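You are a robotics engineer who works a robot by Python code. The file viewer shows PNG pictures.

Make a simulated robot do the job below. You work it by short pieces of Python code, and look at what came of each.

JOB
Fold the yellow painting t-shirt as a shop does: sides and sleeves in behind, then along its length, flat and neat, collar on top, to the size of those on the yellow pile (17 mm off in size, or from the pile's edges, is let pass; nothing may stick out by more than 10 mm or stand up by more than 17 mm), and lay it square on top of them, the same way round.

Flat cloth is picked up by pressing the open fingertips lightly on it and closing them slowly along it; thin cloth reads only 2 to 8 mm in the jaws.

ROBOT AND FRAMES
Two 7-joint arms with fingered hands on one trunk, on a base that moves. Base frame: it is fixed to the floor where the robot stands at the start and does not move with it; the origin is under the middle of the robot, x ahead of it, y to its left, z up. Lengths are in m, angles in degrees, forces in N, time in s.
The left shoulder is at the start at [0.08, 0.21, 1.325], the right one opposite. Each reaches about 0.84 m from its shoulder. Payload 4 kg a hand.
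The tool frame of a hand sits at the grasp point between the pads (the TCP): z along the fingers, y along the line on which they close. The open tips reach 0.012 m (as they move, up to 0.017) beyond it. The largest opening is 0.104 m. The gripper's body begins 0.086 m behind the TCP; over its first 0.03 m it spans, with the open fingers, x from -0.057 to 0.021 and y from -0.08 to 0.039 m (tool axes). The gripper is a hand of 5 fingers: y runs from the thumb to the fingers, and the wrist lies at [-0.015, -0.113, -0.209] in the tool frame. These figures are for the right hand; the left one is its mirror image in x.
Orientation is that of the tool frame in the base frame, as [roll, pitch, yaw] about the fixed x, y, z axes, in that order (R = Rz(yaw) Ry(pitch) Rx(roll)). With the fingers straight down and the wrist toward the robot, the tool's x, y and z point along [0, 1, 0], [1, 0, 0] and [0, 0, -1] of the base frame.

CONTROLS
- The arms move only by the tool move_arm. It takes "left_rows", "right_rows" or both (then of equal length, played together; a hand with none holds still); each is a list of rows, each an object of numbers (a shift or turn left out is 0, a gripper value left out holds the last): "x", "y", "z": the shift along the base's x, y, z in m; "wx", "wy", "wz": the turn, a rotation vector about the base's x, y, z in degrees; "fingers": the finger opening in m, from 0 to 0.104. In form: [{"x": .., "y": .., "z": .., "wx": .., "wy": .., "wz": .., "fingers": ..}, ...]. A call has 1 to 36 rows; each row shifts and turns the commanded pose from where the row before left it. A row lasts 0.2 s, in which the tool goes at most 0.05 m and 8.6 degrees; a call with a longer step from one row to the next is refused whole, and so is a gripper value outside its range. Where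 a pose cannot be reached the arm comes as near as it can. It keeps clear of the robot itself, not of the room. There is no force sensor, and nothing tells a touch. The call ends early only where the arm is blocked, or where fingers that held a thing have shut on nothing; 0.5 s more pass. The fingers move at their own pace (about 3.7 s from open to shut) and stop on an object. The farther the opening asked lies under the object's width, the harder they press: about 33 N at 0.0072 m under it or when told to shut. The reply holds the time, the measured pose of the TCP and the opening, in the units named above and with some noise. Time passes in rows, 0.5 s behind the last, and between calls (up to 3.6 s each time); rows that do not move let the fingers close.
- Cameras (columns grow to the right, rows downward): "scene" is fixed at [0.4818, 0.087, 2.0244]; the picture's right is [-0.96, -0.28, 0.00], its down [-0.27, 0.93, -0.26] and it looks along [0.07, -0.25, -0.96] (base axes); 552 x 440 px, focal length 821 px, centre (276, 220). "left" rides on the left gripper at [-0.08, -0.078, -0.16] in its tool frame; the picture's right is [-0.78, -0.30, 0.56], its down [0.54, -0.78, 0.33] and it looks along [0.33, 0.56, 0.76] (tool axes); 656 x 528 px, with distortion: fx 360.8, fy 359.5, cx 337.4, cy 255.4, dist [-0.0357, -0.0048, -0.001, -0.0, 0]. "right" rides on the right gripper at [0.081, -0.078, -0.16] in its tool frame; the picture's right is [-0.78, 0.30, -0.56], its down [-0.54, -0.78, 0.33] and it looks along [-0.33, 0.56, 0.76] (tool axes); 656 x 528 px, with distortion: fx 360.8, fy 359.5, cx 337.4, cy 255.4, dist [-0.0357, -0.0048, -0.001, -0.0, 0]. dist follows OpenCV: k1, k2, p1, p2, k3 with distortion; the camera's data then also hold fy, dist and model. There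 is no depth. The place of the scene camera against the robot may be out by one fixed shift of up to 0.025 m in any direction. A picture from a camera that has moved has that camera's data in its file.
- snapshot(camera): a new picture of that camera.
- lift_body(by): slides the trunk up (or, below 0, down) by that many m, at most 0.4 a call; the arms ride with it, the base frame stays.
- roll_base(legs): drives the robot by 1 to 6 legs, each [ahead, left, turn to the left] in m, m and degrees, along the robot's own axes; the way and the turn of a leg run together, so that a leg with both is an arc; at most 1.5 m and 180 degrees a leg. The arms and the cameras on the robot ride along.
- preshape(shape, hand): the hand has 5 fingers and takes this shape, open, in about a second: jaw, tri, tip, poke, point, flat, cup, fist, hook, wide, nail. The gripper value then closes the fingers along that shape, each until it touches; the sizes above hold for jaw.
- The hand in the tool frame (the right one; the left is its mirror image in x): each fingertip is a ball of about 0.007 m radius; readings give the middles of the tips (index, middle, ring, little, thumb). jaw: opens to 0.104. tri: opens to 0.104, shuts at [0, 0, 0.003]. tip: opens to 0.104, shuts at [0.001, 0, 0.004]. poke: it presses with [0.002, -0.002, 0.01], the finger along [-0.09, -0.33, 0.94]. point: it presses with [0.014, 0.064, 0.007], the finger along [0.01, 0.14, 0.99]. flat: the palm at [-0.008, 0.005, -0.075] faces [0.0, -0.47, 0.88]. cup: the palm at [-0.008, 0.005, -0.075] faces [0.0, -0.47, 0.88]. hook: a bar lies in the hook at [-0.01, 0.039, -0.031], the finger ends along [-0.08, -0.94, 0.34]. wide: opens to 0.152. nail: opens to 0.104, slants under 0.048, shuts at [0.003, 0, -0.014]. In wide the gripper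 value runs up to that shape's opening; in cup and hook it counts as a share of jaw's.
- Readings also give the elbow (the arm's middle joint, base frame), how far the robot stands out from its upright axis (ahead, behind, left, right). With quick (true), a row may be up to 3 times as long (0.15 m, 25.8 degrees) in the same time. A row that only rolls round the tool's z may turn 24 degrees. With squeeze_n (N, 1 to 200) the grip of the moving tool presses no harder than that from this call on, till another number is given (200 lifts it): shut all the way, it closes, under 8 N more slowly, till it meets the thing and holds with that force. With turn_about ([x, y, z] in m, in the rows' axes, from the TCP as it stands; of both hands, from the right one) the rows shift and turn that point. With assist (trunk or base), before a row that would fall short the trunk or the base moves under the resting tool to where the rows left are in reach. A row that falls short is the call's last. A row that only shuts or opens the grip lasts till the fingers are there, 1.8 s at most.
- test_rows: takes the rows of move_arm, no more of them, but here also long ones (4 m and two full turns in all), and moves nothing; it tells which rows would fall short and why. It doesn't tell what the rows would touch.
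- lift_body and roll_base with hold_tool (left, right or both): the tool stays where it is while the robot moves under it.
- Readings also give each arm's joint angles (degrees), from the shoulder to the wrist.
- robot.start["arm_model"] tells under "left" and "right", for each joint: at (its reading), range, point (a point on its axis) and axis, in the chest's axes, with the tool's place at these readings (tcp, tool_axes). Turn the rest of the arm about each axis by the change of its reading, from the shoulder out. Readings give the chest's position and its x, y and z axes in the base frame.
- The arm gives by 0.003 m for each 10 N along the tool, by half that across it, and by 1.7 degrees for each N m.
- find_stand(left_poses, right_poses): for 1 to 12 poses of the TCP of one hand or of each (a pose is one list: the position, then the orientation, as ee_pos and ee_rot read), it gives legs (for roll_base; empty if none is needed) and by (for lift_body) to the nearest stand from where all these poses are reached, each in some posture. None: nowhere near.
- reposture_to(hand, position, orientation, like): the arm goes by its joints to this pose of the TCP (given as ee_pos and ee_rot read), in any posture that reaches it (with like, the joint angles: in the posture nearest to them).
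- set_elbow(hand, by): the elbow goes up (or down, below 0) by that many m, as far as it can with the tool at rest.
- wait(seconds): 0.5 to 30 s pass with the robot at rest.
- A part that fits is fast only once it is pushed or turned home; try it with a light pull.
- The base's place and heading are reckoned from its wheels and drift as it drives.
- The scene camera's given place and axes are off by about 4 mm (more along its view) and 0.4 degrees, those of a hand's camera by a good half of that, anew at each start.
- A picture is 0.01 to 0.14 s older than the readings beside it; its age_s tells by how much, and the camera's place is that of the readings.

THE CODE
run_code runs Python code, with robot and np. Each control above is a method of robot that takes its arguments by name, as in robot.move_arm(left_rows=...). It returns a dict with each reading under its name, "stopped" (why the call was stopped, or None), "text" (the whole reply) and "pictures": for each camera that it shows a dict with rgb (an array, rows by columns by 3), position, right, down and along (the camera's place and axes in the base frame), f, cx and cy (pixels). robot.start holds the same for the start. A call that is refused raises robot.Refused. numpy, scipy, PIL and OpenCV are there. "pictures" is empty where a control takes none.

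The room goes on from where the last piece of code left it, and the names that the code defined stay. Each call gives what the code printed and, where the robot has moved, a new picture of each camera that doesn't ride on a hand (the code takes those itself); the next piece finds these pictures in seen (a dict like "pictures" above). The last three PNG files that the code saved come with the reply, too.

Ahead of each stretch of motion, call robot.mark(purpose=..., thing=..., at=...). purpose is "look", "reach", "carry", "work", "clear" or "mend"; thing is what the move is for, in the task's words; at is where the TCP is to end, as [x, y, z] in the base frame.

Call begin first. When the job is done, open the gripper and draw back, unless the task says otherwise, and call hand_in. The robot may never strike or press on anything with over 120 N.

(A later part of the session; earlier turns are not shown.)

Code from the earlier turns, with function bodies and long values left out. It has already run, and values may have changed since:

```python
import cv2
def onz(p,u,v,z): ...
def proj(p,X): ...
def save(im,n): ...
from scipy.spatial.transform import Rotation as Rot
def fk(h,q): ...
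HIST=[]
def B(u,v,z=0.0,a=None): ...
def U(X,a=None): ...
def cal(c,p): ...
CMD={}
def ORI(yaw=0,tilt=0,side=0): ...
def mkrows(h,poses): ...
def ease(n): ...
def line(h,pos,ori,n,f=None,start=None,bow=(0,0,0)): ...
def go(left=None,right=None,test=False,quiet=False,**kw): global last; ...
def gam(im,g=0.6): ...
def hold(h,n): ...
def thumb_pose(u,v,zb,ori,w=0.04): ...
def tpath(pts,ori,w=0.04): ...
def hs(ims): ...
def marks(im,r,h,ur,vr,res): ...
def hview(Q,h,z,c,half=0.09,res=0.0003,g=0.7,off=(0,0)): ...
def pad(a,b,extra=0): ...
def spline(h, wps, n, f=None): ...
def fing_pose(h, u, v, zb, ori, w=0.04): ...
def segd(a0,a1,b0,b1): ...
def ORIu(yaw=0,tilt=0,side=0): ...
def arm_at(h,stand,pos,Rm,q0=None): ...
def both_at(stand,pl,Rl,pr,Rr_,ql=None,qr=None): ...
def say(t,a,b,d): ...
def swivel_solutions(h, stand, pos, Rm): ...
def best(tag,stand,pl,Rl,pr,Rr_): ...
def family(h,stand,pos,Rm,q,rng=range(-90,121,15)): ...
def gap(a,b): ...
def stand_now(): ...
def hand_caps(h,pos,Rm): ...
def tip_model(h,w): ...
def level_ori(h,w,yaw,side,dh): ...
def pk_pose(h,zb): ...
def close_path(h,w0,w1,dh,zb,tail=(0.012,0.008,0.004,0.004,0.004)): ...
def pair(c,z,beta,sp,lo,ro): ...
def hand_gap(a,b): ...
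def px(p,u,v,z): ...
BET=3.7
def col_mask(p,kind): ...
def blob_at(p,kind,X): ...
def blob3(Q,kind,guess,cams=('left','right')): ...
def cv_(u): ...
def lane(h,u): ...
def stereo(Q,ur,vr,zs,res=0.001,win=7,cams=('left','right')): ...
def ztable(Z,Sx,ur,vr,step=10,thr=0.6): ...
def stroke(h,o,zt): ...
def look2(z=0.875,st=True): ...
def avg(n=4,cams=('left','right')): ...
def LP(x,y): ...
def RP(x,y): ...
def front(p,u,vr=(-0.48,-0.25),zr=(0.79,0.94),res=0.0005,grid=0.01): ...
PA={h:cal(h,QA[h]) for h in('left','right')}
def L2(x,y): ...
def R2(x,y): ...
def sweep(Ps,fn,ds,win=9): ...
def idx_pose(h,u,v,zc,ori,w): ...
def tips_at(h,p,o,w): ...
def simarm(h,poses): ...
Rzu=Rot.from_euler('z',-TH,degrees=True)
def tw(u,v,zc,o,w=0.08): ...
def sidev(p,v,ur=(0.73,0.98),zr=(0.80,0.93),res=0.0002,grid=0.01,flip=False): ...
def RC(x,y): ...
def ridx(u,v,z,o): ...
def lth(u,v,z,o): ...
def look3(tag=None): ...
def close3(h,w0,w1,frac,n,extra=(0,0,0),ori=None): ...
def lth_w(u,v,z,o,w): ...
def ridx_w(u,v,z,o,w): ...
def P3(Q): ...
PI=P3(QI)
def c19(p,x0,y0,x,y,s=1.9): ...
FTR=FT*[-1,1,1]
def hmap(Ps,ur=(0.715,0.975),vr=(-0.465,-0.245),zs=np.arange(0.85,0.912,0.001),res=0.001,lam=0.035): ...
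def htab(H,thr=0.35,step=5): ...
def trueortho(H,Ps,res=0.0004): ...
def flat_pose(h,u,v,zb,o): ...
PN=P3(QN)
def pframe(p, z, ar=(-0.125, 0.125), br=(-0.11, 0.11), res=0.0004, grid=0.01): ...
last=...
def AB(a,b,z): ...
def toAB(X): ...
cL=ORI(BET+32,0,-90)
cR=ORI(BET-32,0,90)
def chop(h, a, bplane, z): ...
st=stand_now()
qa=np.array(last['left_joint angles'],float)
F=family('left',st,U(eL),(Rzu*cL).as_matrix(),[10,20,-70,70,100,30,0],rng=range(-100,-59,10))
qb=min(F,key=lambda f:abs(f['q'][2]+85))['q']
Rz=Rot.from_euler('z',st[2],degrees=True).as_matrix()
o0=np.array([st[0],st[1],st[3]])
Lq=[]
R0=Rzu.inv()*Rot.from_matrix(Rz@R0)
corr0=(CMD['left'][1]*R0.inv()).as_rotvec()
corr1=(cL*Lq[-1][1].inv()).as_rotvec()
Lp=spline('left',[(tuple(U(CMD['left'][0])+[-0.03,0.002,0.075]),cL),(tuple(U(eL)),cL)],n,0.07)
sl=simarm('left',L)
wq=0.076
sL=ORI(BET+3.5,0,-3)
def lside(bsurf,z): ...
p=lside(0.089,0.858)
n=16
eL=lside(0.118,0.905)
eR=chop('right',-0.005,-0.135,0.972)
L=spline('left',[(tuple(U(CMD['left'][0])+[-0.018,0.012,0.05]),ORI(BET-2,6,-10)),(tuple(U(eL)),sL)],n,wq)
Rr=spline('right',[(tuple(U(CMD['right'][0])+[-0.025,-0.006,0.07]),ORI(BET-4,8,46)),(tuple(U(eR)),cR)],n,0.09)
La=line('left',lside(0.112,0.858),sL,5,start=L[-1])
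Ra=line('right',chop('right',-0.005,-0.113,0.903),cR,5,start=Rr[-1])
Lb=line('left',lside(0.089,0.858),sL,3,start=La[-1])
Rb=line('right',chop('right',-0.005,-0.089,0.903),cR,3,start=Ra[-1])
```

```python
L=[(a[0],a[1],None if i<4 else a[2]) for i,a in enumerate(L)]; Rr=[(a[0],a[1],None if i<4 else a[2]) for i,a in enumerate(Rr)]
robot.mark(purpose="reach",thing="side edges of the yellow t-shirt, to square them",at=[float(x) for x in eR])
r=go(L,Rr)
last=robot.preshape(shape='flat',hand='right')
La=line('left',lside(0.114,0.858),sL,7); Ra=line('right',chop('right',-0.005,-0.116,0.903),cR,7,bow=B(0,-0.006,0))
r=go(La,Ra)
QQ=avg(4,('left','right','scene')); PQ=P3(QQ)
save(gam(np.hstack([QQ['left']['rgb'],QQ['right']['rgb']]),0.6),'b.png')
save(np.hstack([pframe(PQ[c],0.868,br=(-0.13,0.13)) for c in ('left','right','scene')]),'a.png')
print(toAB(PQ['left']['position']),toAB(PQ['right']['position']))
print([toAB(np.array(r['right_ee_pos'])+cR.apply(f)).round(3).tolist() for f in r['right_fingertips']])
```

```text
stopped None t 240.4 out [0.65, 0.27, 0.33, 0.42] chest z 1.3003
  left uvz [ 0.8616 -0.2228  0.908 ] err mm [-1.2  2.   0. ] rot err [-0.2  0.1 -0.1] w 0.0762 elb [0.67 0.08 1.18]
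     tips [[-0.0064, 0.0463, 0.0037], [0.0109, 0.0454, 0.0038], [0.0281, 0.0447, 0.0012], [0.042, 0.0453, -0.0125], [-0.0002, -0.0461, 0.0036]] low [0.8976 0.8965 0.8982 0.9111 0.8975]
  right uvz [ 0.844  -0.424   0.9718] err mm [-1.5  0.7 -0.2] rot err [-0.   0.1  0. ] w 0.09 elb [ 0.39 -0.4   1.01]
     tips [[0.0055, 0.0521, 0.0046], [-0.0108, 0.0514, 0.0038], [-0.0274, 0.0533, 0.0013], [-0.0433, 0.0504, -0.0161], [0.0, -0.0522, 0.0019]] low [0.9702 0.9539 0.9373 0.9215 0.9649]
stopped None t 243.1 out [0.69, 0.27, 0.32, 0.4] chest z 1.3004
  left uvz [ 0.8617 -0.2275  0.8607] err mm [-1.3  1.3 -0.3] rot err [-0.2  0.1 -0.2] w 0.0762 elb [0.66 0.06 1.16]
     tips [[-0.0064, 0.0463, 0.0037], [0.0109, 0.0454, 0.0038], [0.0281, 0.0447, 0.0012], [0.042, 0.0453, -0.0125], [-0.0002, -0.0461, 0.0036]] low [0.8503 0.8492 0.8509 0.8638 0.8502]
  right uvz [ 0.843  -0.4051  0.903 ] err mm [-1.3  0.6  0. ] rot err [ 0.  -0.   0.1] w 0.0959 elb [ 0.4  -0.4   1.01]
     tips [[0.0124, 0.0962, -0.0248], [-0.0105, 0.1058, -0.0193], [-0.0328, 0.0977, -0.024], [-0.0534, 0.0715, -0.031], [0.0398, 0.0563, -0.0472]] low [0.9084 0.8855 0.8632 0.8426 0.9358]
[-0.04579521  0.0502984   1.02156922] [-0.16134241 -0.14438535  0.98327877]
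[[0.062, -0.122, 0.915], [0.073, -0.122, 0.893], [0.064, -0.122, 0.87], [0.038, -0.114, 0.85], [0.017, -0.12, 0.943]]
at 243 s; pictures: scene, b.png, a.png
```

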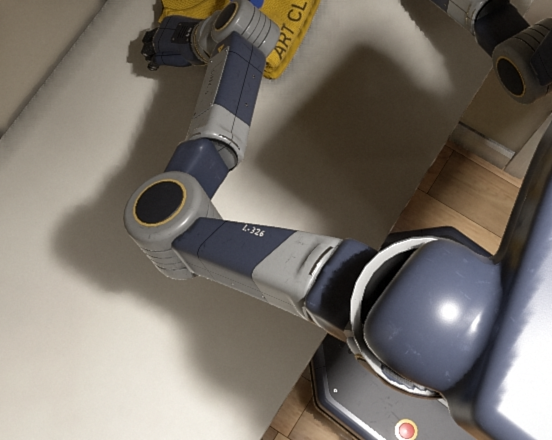

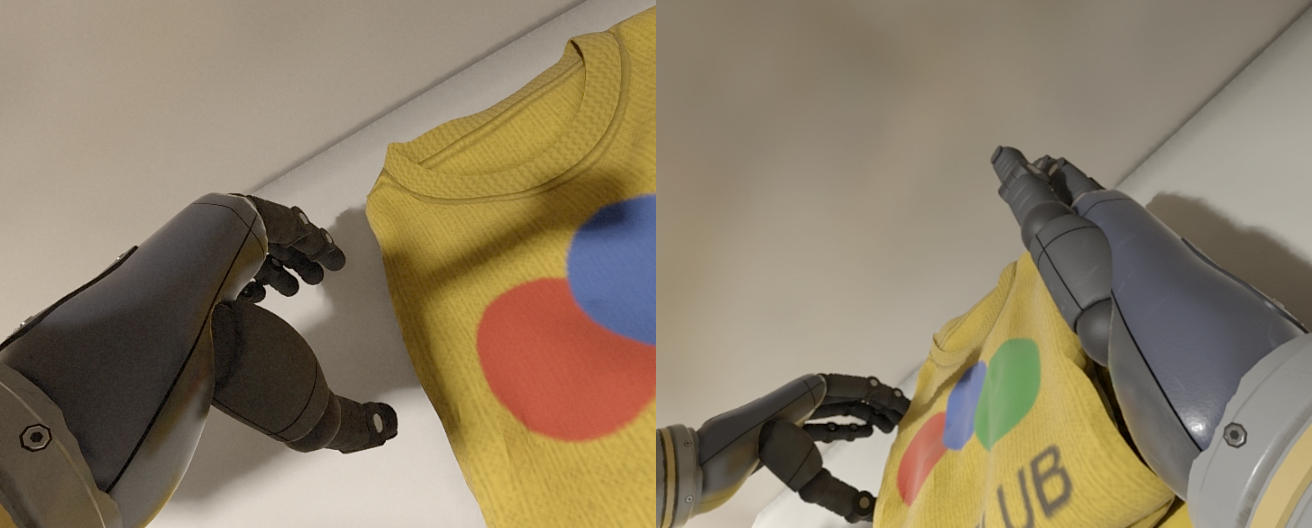

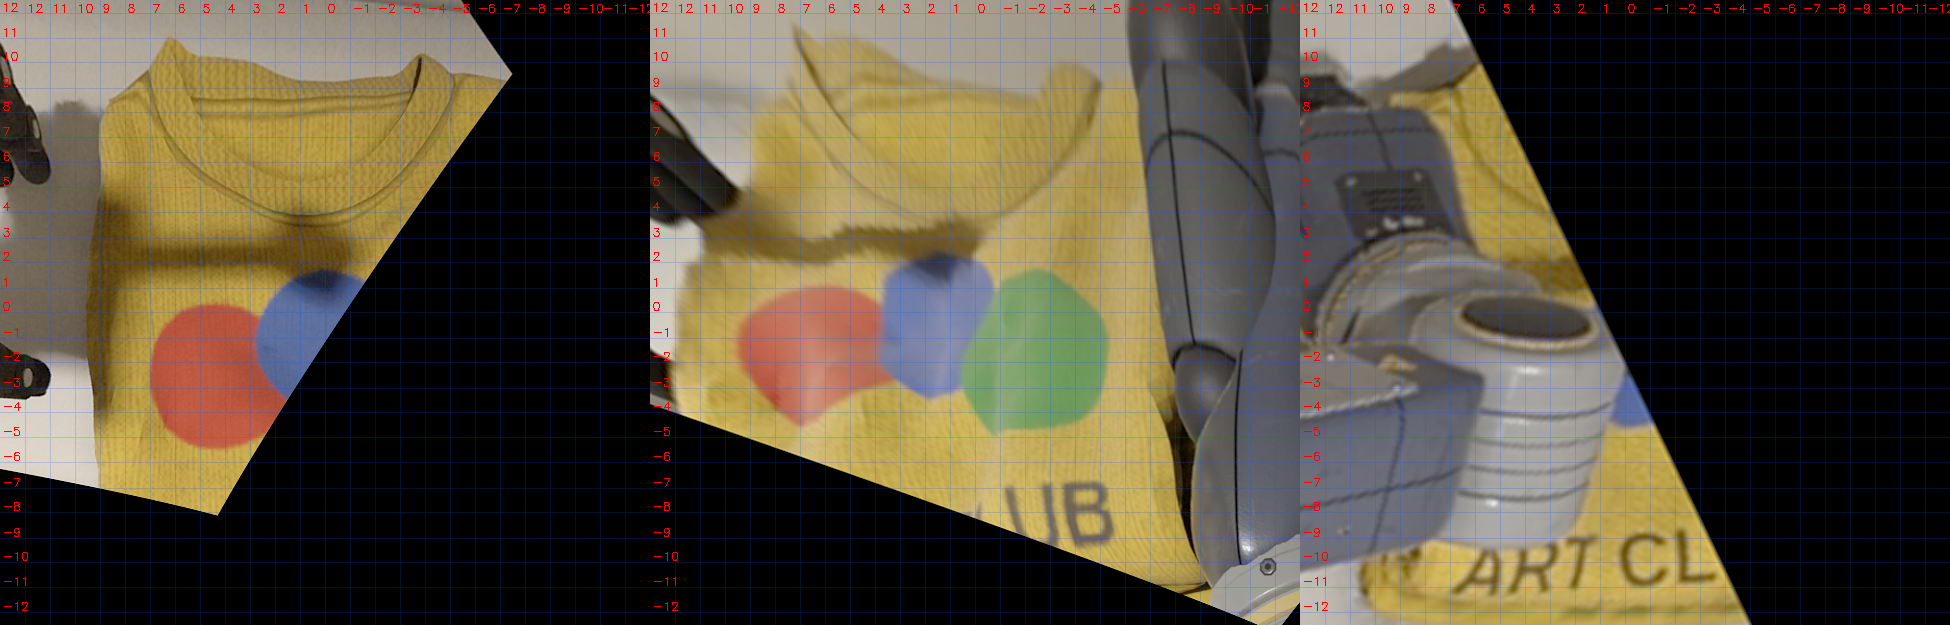

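```python
robot.mark(purpose="work",thing="side edges of the yellow t-shirt, squared to the pile",at=[float(x) for x in chop('right',-0.005,-0.089,0.904)])
r=go(line('left',lside(0.096,0.858),sL,4),line('right',chop('right',-0.005,-0.098,0.904),cR,4))
print([toAB(np.array(r['right_ee_pos'])+cR.apply(f)).round(3).tolist() for f in r['right_fingertips']])
print([toAB(np.array(r['left_ee_pos'])+sL.apply(f)).round(3).tolist() for f in r['left_fingertips']])
Q=avg(2,('left','right'))
save(gam(np.hstack([Q['left']['rgb'],Q['right']['rgb']]),0.6),'b.png')
```

```text
stopped None t 244.4 out [0.68, 0.27, 0.3, 0.38] chest z 1.3004
  left uvz [ 0.8629 -0.2452  0.8616] err mm [-1.2  1.5  0.6] rot err [-0.2  0.1 -0.2] w 0.0762 elb [0.66 0.04 1.16]
     tips [[-0.0064, 0.0463, 0.0037], [0.0109, 0.0454, 0.0038], [0.0281, 0.0447, 0.0012], [0.042, 0.0453, -0.0125], [-0.0002, -0.0461, 0.0036]] low [0.8512 0.8501 0.8518 0.8647 0.8511]
  right uvz [ 0.8412 -0.3871  0.9042] err mm [-1.9  0.7  0.2] rot err [-0.1  0.1  0.1] w 0.0959 elb [ 0.39 -0.39  1.01]
     tips [[0.0124, 0.0962, -0.0248], [-0.0105, 0.1058, -0.0193], [-0.0328, 0.0977, -0.024], [-0.0534, 0.0715, -0.031], [0.0398, 0.0563, -0.0472]] low [0.9096 0.8867 0.8644 0.8439 0.9371]
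[[0.062, -0.104, 0.917], [0.073, -0.104, 0.894], [0.063, -0.104, 0.871], [0.037, -0.096, 0.851], [0.016, -0.102, 0.944]]
[[0.071, 0.105, 0.858], [0.069, 0.122, 0.857], [0.067, 0.139, 0.859], [0.067, 0.154, 0.872], [-0.022, 0.105, 0.858]]
at 244 s; pictures: scene, b.png
```

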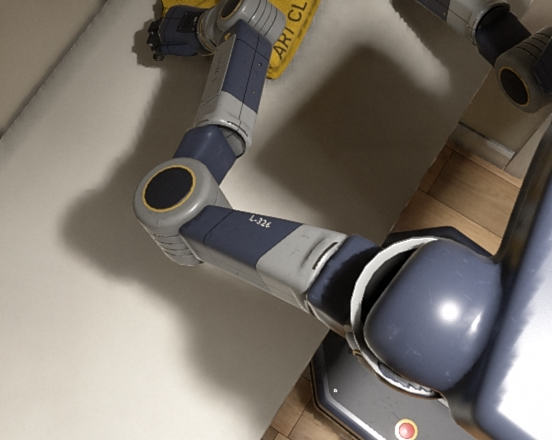

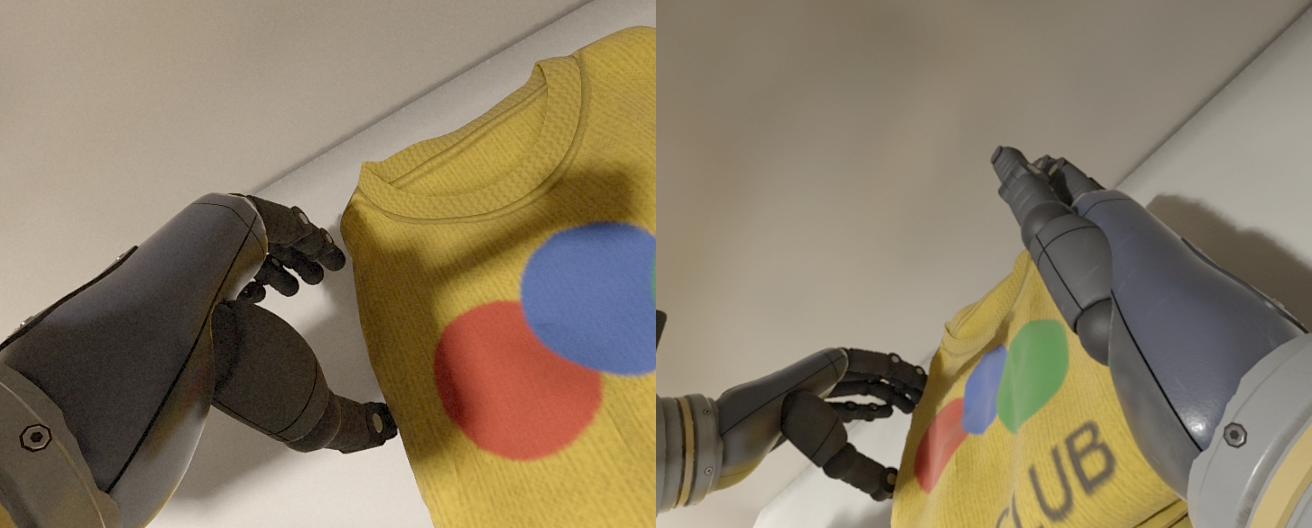

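```python
r=go(line('left',lside(0.0855,0.8585),sL,4),line('right',chop('right',-0.005,-0.089,0.905),cR,4))
print([toAB(np.array(r['right_ee_pos'])+cR.apply(f)).round(3).tolist() for f in r['right_fingertips']])
print([toAB(np.array(r['left_ee_pos'])+sL.apply(f)).round(3).tolist() for f in r['left_fingertips']])
QR=avg(3,('left','right','scene')); PR=P3(QR)
save(gam(np.hstack([QR['left']['rgb'],QR['right']['rgb']]),0.6),'b.png')
save(np.hstack([pframe(PR[c],0.872,br=(-0.12,0.12)) for c in ('left','right','scene')]),'a.png')
```

```text
stopped None t 245.6 out [0.68, 0.27, 0.29, 0.38] chest z 1.3004
  left uvz [ 0.8639 -0.2555  0.8617] err mm [-1.   1.6  0.2] rot err [-0.2  0.1 -0.2] w 0.0762 elb [0.66 0.03 1.16]
     tips [[-0.0064, 0.0463, 0.0037], [0.0109, 0.0454, 0.0038], [0.0281, 0.0447, 0.0012], [0.042, 0.0453, -0.0125], [-0.0002, -0.0461, 0.0036]] low [0.8513 0.8502 0.8519 0.8648 0.8512]
  right uvz [ 0.8412 -0.3782  0.9049] err mm [-1.4  0.5 -0.1] rot err [-0.1 -0.   0.1] w 0.0959 elb [ 0.39 -0.39  1.  ]
     tips [[0.0124, 0.0962, -0.0248], [-0.0105, 0.1058, -0.0193], [-0.0328, 0.0977, -0.024], [-0.055, 0.0726, -0.0328], [0.0398, 0.0563, -0.0472]] low [0.9104 0.8876 0.8652 0.843  0.9378]
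[[0.062, -0.095, 0.917], [0.073, -0.095, 0.894], [0.064, -0.095, 0.872], [0.038, -0.089, 0.85], [0.016, -0.093, 0.945]]
[[0.071, 0.094, 0.858], [0.069, 0.112, 0.857], [0.067, 0.129, 0.859], [0.067, 0.143, 0.872], [-0.022, 0.095, 0.858]]
at 246 s; pictures: scene, b.png, a.png
```

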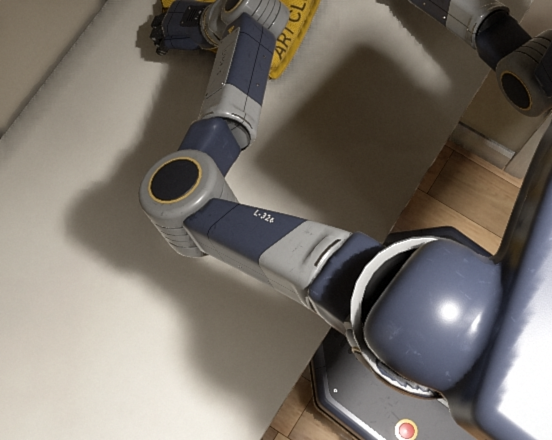

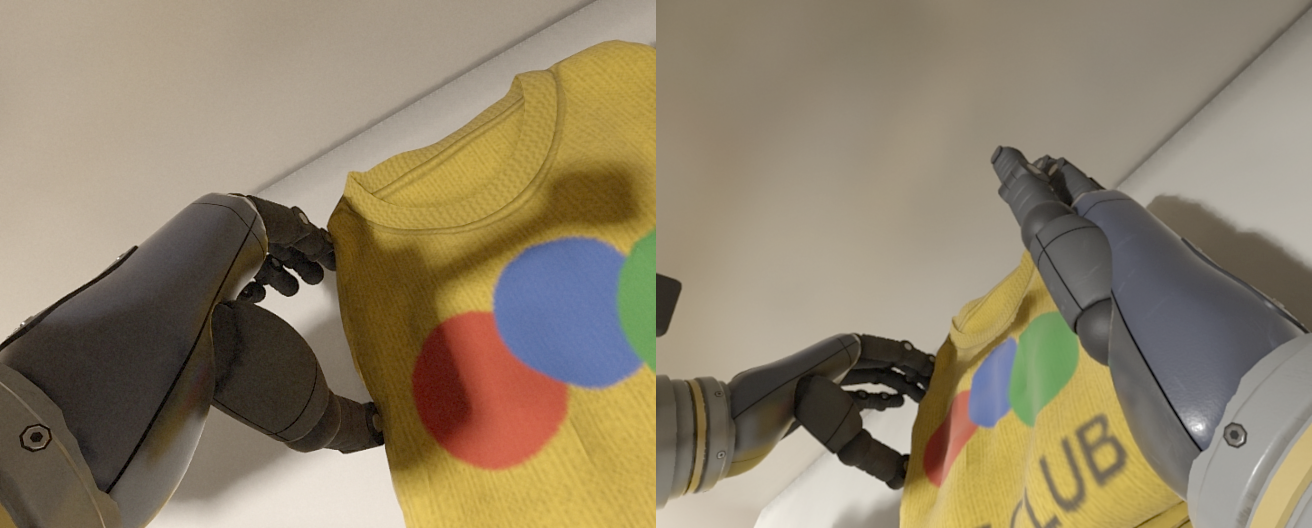

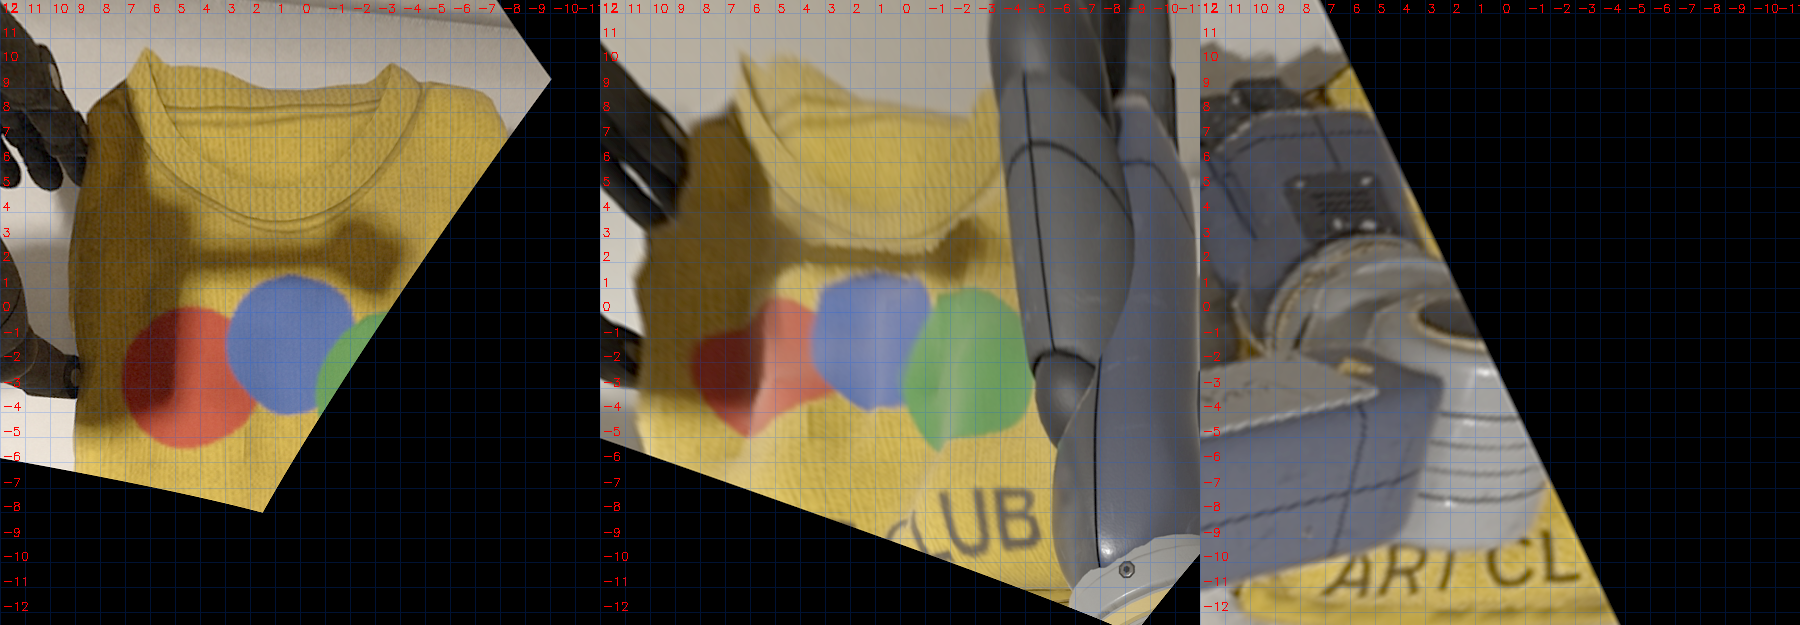

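```python
L=line('left',lside(0.0825,0.859),sL,2); Rr=line('right',chop('right',-0.005,-0.0875,0.906),cR,2)
r=go(L,Rr)
vL=ORI(-18,15,0); vR=ORI(25,15,0); n=20
L=line('left',lside(0.108,0.864),sL,3); Rr=line('right',chop('right',-0.005,-0.112,0.912),cR,3)
sv=dict(CMD); CMD['left']=L[-1][:2]; CMD['right']=Rr[-1][:2]
L+=spline('left',[((0.83,-0.235,0.935),ORI(-4,6,-2)),((0.775,-0.29,0.965),vL)],n,0.09)
Rr+=spline('right',[((0.815,-0.425,0.965),ORI(-8,6,48)),((0.783,-0.43,0.965),vR)],n)
CMD.update(sv)
print(min(hand_gap(a,b) for a,b in zip(L,Rr)),max(np.linalg.norm([r_['wx'],r_['wy'],r_['wz']]) for r_ in mkrows('right',Rr)))
print([np.array([toAB(b[0]+b[1].apply(f)) for f in FTR]).round(3)[3].tolist() for b in Rr[::3]])
print([x[2].tolist() for x in simarm('right',Rr)[::4]])
print([tips_at('left',a[0],a[1],0.09)[4].round(3).tolist() for a in L[::3]])
t=go(L,Rr,test=True)
```

```text
stopped None t 246.6 out [0.68, 0.27, 0.29, 0.37] chest z 1.3004
  left uvz [ 0.8636 -0.2586  0.8623] err mm [-1.4  1.6  0.3] rot err [-0.2  0.1 -0.2] w 0.0762 elb [0.66 0.03 1.16]
     tips [[-0.0064, 0.0463, 0.0037], [0.0109, 0.0454, 0.0038], [0.0281, 0.0447, 0.0012], [0.042, 0.0453, -0.0125], [-0.0002, -0.0461, 0.0036]] low [0.8519 0.8508 0.8525 0.8654 0.8518]
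  right uvz [ 0.8409 -0.3762  0.9059] err mm [-1.5  1.  -0.1] rot err [-0.1  0.1  0.2] w 0.0959 elb [ 0.39 -0.39  1.  ]
     tips [[0.0124, 0.0962, -0.0248], [-0.0105, 0.1058, -0.0193], [-0.0328, 0.0977, -0.024], [-0.054, 0.0741, -0.0345], [0.0398, 0.0563, -0.0472]] low [0.9113 0.8884 0.8661 0.845  0.9388]
0.030492150621063085 6.817128177615495
[[0.04, -0.1, 0.853], [0.039, -0.12, 0.863], [0.035, -0.131, 0.889], [0.031, -0.142, 0.924], [0.027, -0.146, 0.956], [0.025, -0.137, 0.989], [0.02, -0.12, 1.009], [0.013, -0.103, 1.018]]
[[0.644, -0.515, 0.893], [0.646, -0.544, 0.921], [0.653, -0.568, 0.995], [0.667, -0.571, 1.081], [0.659, -0.55, 1.12], [0.646, -0.523, 1.135]]
[[0.812, -0.26, 0.86], [0.809, -0.24, 0.868], [0.802, -0.235, 0.885], [0.792, -0.23, 0.907], [0.778, -0.231, 0.926], [0.76, -0.242, 0.938], [0.743, -0.258, 0.944], [0.73, -0.271, 0.948]]
every row is in reach
left fingertips at the last pose, as now bent (base frame): [[0.721, -0.487, 0.973], [0.73, -0.473, 0.973], [0.739, -0.458, 0.976], [0.743, -0.444, 0.99], [0.649, -0.436, 0.951]]
right fingertips at the last pose, as now bent (base frame): [[0.744, -0.569, 1.014], [0.76, -0.589, 1.011], [0.755, -0.612, 1.014], [0.733, -0.638, 1.016], [0.696, -0.55, 1.026]]
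at 247 s; pictures: scene
```

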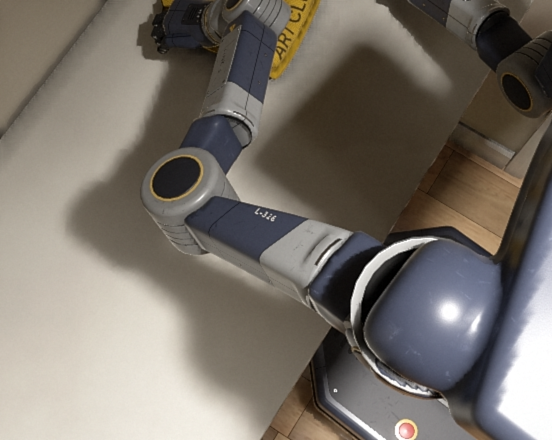

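```python
robot.mark(purpose="clear",thing="folded yellow t-shirt on the pile",at=[float(x) for x in Rr[-1][0]])
r=go(L,Rr)
QS=avg(6,('left','right','scene')); PS=P3(QS)
save(gam(cv2.resize(np.hstack([QS['left']['rgb'][150:500,270:656],QS['right']['rgb'][150:500,15:400]]),None,fx=2,fy=2,interpolation=cv2.INTER_CUBIC),0.6),'b.png')
save(np.vstack([np.hstack([pframe(p,z) for p in (PS['left'],PS['right'],PS['scene'])]) for z in (0.872,0.858)]),'c.png')
H=hmap([PS['left'],PS['right']],zs=np.arange(0.858,0.912,0.001)); htab(H); save(trueortho(H,[PS['left'],PS['right']]),'a.png')
print(toAB(PS['left']['position']),toAB(PS['right']['position']))
```

```text
stopped None t 251.8 out [0.63, 0.27, 0.32, 0.38] chest z 1.2992
  left uvz [ 0.7739 -0.2888  0.9653] err mm [-1.1  1.2  0.3] rot err [0.1 0.1 0.3] w 0.09 elb [0.68 0.07 1.19]
     tips [[-0.0061, 0.0518, 0.0039], [0.0105, 0.0524, 0.0034], [0.027, 0.0518, 0.0013], [0.0426, 0.0518, -0.0155], [-0.0004, -0.0531, 0.0032]] low [0.9679 0.9685 0.9704 0.9866 0.9416]
  right uvz [ 0.7818 -0.4291  0.9653] err mm [-1.2  0.9  0.3] rot err [-0.1 -0.1 -0.3] w 0.0959 elb [ 0.38 -0.42  1.01]
     tips [[0.0124, 0.0962, -0.0248], [-0.0108, 0.1062, -0.0198], [-0.0328, 0.0977, -0.024], [-0.0537, 0.0732, -0.0327], [0.0398, 0.0563, -0.0472]] low [1.0073 1.0051 1.007  1.009  1.0185]
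  u \ v -249 -259 -269 -279 -289 -299 -309 -319 -329 -339 -349 -359 -369 -379 -389 -399 -409 -419 -429 -439 -449 -459
0.971      .  858  859    .    .    .  872  871  869  870  869  869  869  868  868  868  868  869  867  870  870  869
0.961    901  901  860    .    .    .  860  858  858  858  858  858  858  858  858  877  858  877  858  877  878  878
0.951    901  859  863    .    .    .  861  862  864  864  864  864  864  864  862  862  865  858  858  858  858  886
0.941    861  864  868  865    .    .  871  871  873  872  871  871  871  868  865  865  865  861  858  858  858  858
0.931    862  868  871  863  867    .  881  883  882  879  879  878  878  873  866  866  866  860  858  858  865  862
0.921    863  864  864  859  859  862  861  858  858  858  887  885  886  877  867  867  868  859  858  858  873  869
0.911    863  864  865  862  858  858  861  861  861  861  894  893  893  875  868  870  870  860  860  862  879  878
0.901    864  865  867  869  859  858  858  861  866  861  901  900  900  872  870  866  869  865  865  865  886  887
0.891    865  865  863  864  863  863  858  859  870  870  873  908  872  872  873  870  858  858  869  866  894  896
0.881    867  867  866  872  871    .  861  862  863  864  903  912  873  872  872  872  873  858  864  866  902  903
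0.871    869  868  869  879  879  860  861  863  870  869  869  858  864  865  867  859  860  859  865  866  859  858
0.861    870  870  869  875  870  869  870  864  871  872  868  862  866  869  874  863  863  862  862  865  863  863
0.851    872  872  871  877  871  871  872  870  873  872  870  870  871  873  881  865  865  865  866  868  868    .
0.841    874  874  873  879  872  875  879  870  872  873  872  872  874  874  879  873  868  869  868  872  873  859
0.831    873  873  873  881  876  876  880  872  871  871  870  873  874  876  886  877  873  872  870  877  862  861
0.821    871  873  873  881  877  880  873  873  871  870  869  873  872  875  883  877  876  875  873  878  865  864
0.811    870  874  873  873  875  871  874  875  874  870  871  874  871  869  876  876  876  875  877  880    .    .
0.801    872  873  873  880  873  870  874  878  879  875  870  870  867  873  878  879  879  875  878  880    .    .
0.791    872  873  872  872  870  871  879  879  878  877  870  868  867  876  888  887  882  875  877  879    .  865
0.781    864  870  871  876  878  875  878  878  878  876  869  866  874  878  892  891  883  877  877  870  867  866
0.771    865  865  869  869  878  877  877  878  877  873  867  872  873  874  877  877  877  877  877  879  867  867
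0.761      .    .  869  871  878  876  876  876  875  870  867  869  872  873  877  877  877  877  877  877    .    .
0.751      .  858  869  871  875  875  875  875  873  869  867  867  871  872  874  875  877  878  879    .    .    .
0.741      .  858  869  869  870  872  869  867  866  866  866  866  872  872  874  873  879  885    .    .    .    .
0.731      .  860    .    .    .  867  868  867  866  859  858    .  860  859  861  860  869    .    .    .    .    .
0.721      .    .    .    .    .    .  873  873  872  862  858  858  858  858  862  858    .    .    .    .    .    .
[-0.20099206  0.03649208  1.09751047] [-0.21068478 -0.03833067  1.10137994]
at 252 s; pictures: scene, b.png, c.png, a.png
```

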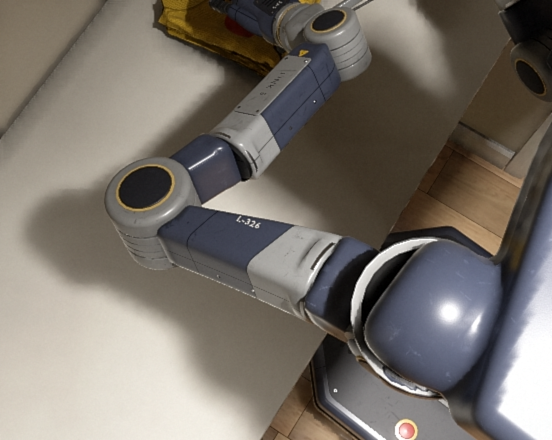

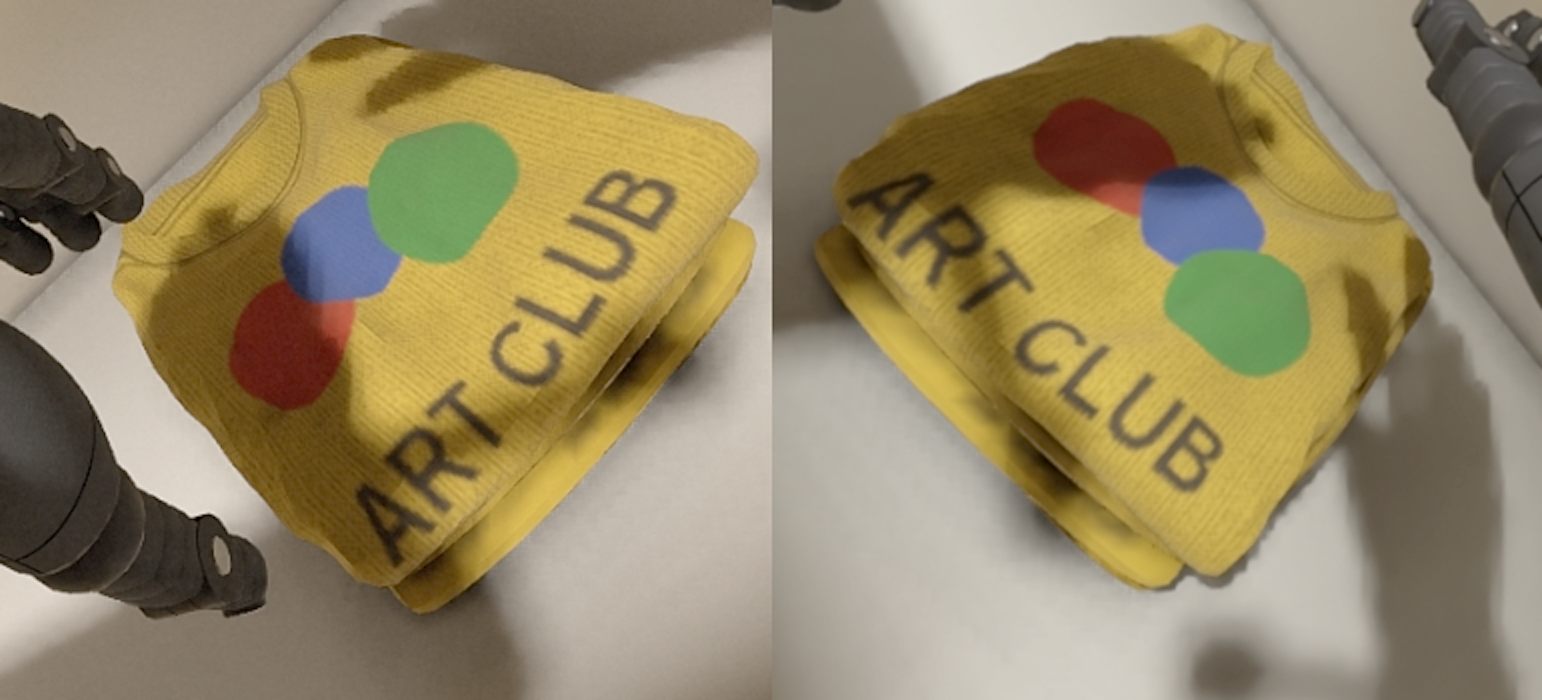

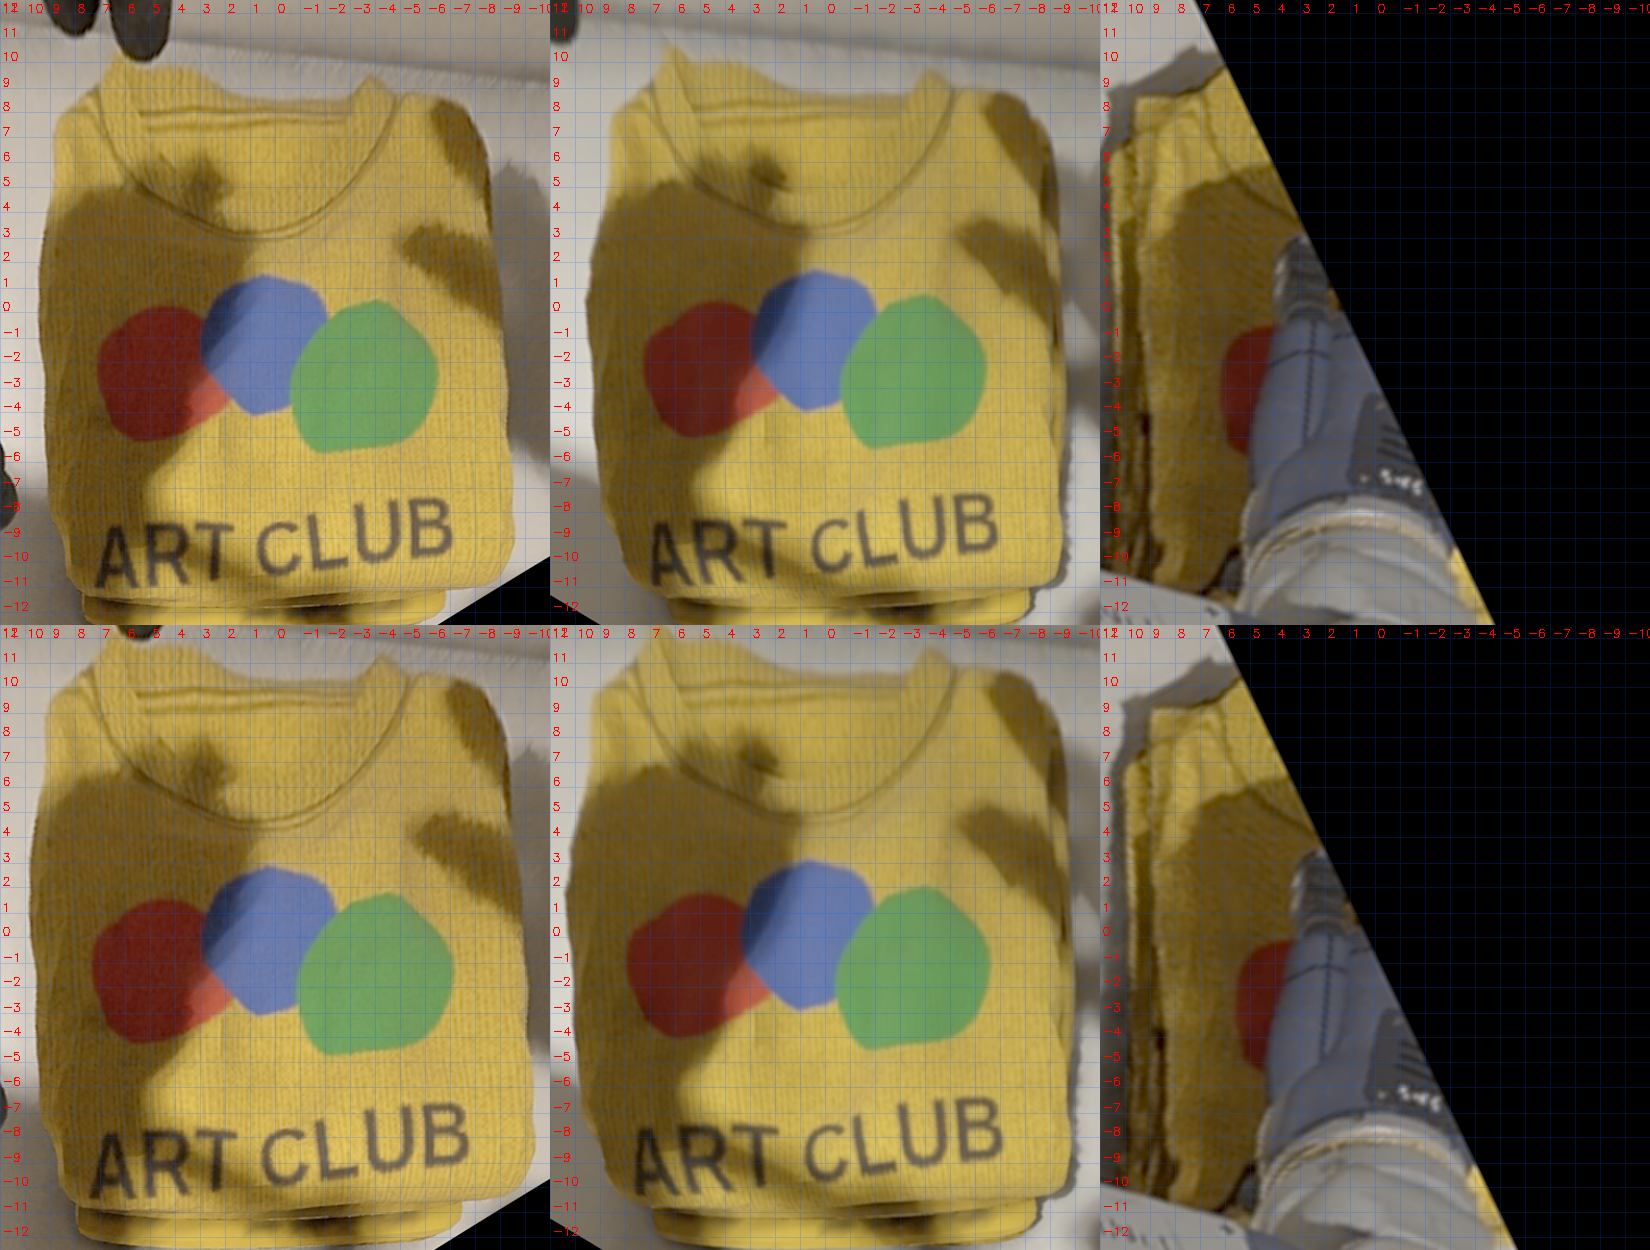

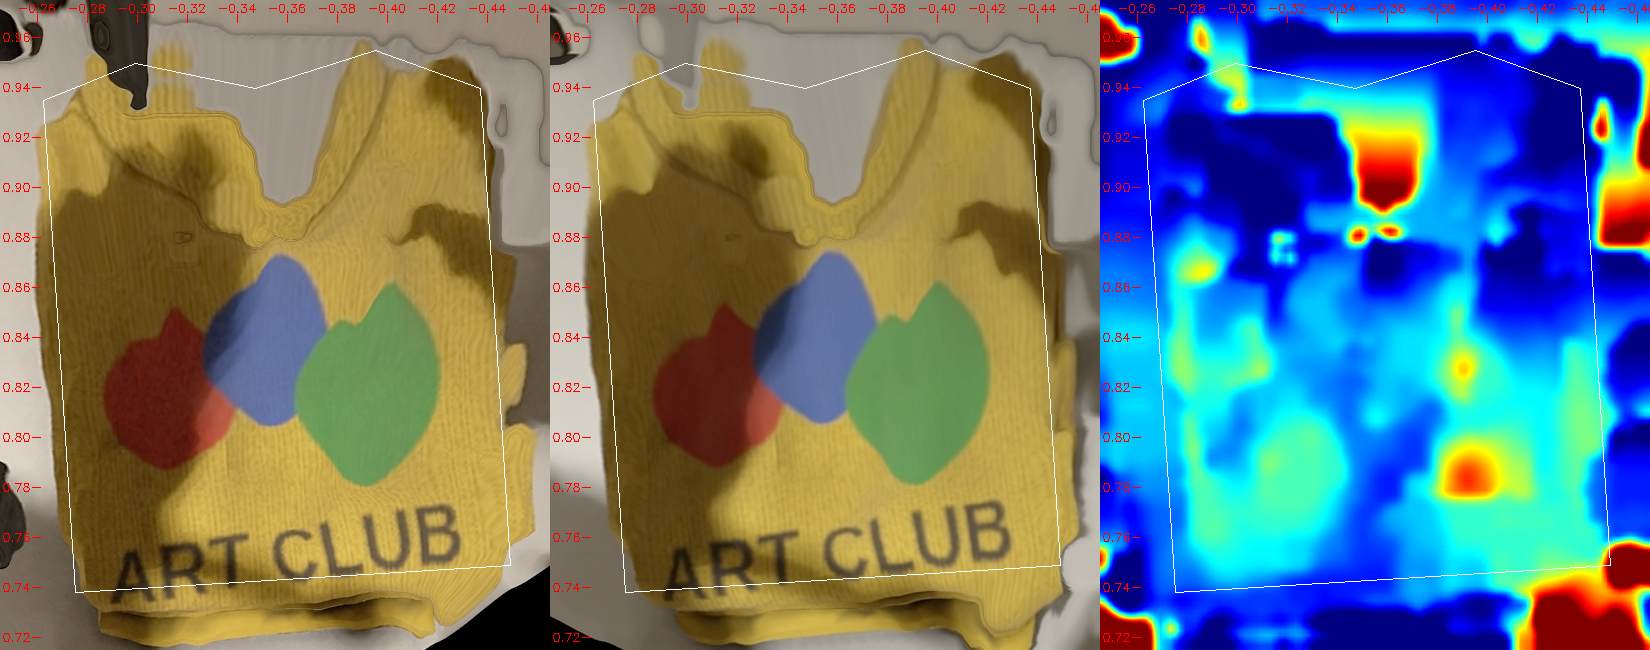

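```python
ims=[pframe(PA['left'],0.85,br=(0.07,0.11),res=0.0002,ar=(-0.12,0.11)),pframe(PA['right'],0.85,br=(-0.11,-0.07),res=0.0002,ar=(-0.12,0.11)),
     pframe(PS['left'],0.873,br=(0.07,0.11),res=0.0002,ar=(-0.12,0.11)),pframe(PS['right'],0.873,br=(0.07,0.11),res=0.0002,ar=(-0.12,0.11)),
     pframe(PS['left'],0.873,br=(-0.11,-0.07),res=0.0002,ar=(-0.12,0.11)),pframe(PS['right'],0.873,br=(-0.11,-0.07),res=0.0002,ar=(-0.12,0.11)),pframe(PS['right'],0.861,br=(-0.11,-0.07),res=0.0002,ar=(-0.12,0.11)),pframe(PS['scene'],0.857,br=(0.07,0.11),res=0.0002,ar=(-0.12,0.11))]
save(np.hstack(ims),'a.png')
# flat shirt size from the first picture
S0=cal('scene',HIST[0]['scene'])
pts={k:U(onz(S0,x/1.4,y/1.4,0.803)) for k,(x,y) in dict(h1=(200,93),h2=(453,225),t1=(68,478),t2=(160,528)).items()}
print(np.linalg.norm(pts['h1']-pts['h2']),np.linalg.norm((pts['h1']+pts['h2'])/2-(pts['t1']+pts['t2'])/2),np.linalg.norm(pts['t1']-pts['t2']))
```

```text
0.3306756946447744 0.4428699629443831 0.11218247121780979
at 252 s; pictures: a.png
```

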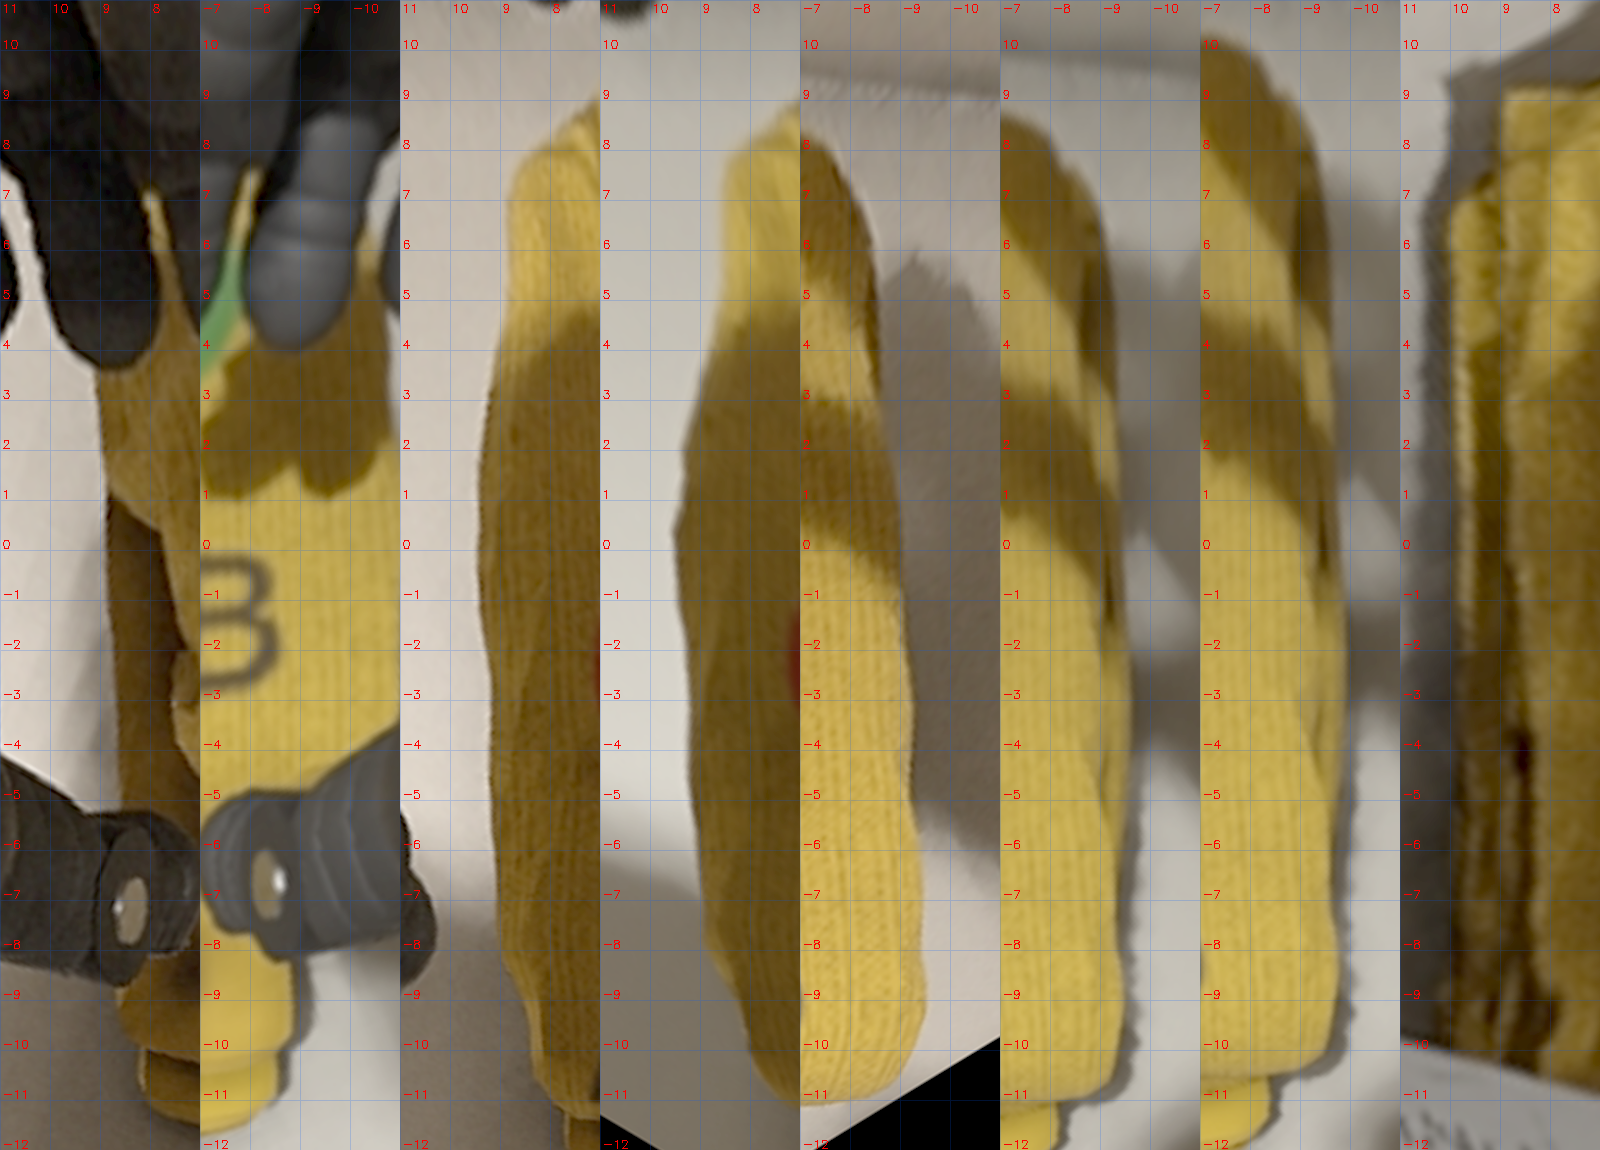

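```python
first=[o['scene'] for o in HIST[0:3] if 'scene' in o]+[HIST[i]['scene'] for i in (44,45,46)]
S1=dict(first[0]); S1['rgb']=np.mean([f['rgb'].astype(np.float32) for f in first[3:]],0).round().astype(np.uint8); S1=cal('scene',S1)
QS2=avg(12,('scene',)); S2=cal('scene',QS2['scene'])
ims=[pframe(s,0.85,br=(0.06,0.115),res=0.0002,ar=(-0.125,0.115)) for s in (S1,PI['scene'],PN['scene'],S2)]
save(np.hstack(ims),'a.png')
for s in (S1,S2):
    for a0 in (0.085,0.06,0.02,-0.02):
        bs=np.arange(0.110,0.070,-0.001); X=np.array([[AB(a,b,0.85) for b in bs] for a in np.linspace(a0-0.005,a0+0.005,11)]); uv=proj(s,X.reshape(-1,3)).reshape(11,-1,2).astype(np.float32)
        print(a0,' '.join('%3d'%x for x in cv2.remap(s['rgb'],uv[...,0],uv[...,1],cv2.INTER_LINEAR)[...,0].mean(0)))
print('    ',' '.join('%3d'%round(1000*b) for b in bs))
```

```text
0.085 151 150 149 148 147 145 144 142 139 138 135 131 123 107  84  66  57  54  53  52  50  47  45  43  45  52  71  93 108 117 124 128 130 131 131 131 132 133 134 136
0.06 138 136 133 130 127 125 123 114  94  67  49  44  43  41  45  58  83 108 119 123 124 123 115  97  74  57  55  71 102 129 143 146 146 145 145 144 144 143 141 139
0.02 133 132 130 128 126 124 121 118 115 106  88  63  43  35  34  35  41  62  96 130 143 138 129 121 108  90  76  74  95 127 150 156 156 155 155 155 156 156 157 157
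-0.02 141 137 134 130 127 124 121 119 118 114 102  79  56  43  40  38  32  38  63  97 123 133 133 127 120 113 105  97 101 120 142 155 162 163 164 163 163 162 162 161
0.085 144 143 143 142 141 139 138 137 137 136 132 118  92  66  53  50  50  50  49  48  46  46  51  67  86  98 101 103 104 102 100  97  97  99 102 105 107 109 112 113
0.06 132 131 128 126 123 118 104  81  57  43  38  41  51  72  95 109 113 111 103  93  83  77  75  76  84  96  96  90  87  88  95 104 117 130 140 142 145 146 146 146
0.02 116 111 105  99  92  84  73  59  48  43  42  41  42  47  63  86 100  87  63  45  38  37  37  38  45  58  72  79  79  79  78  77  75  73  72  73  73  70  67  65
-0.02  86  77  69  60  51  43  37  33  30  27  26  24  24  24  26  31  35  36  34  32  31  30  29  29  30  34  39  47  58  69  75  79  80  81  81  80  77  73  69  67
     110 109 108 107 106 105 104 103 102 101 100  99  98  97  96  95  94  93  92  91  90  89  88  87  86  85  84  83  82  81  80  79  78  77  76  75  74  73  72  71
at 252 s; pictures: a.png
```

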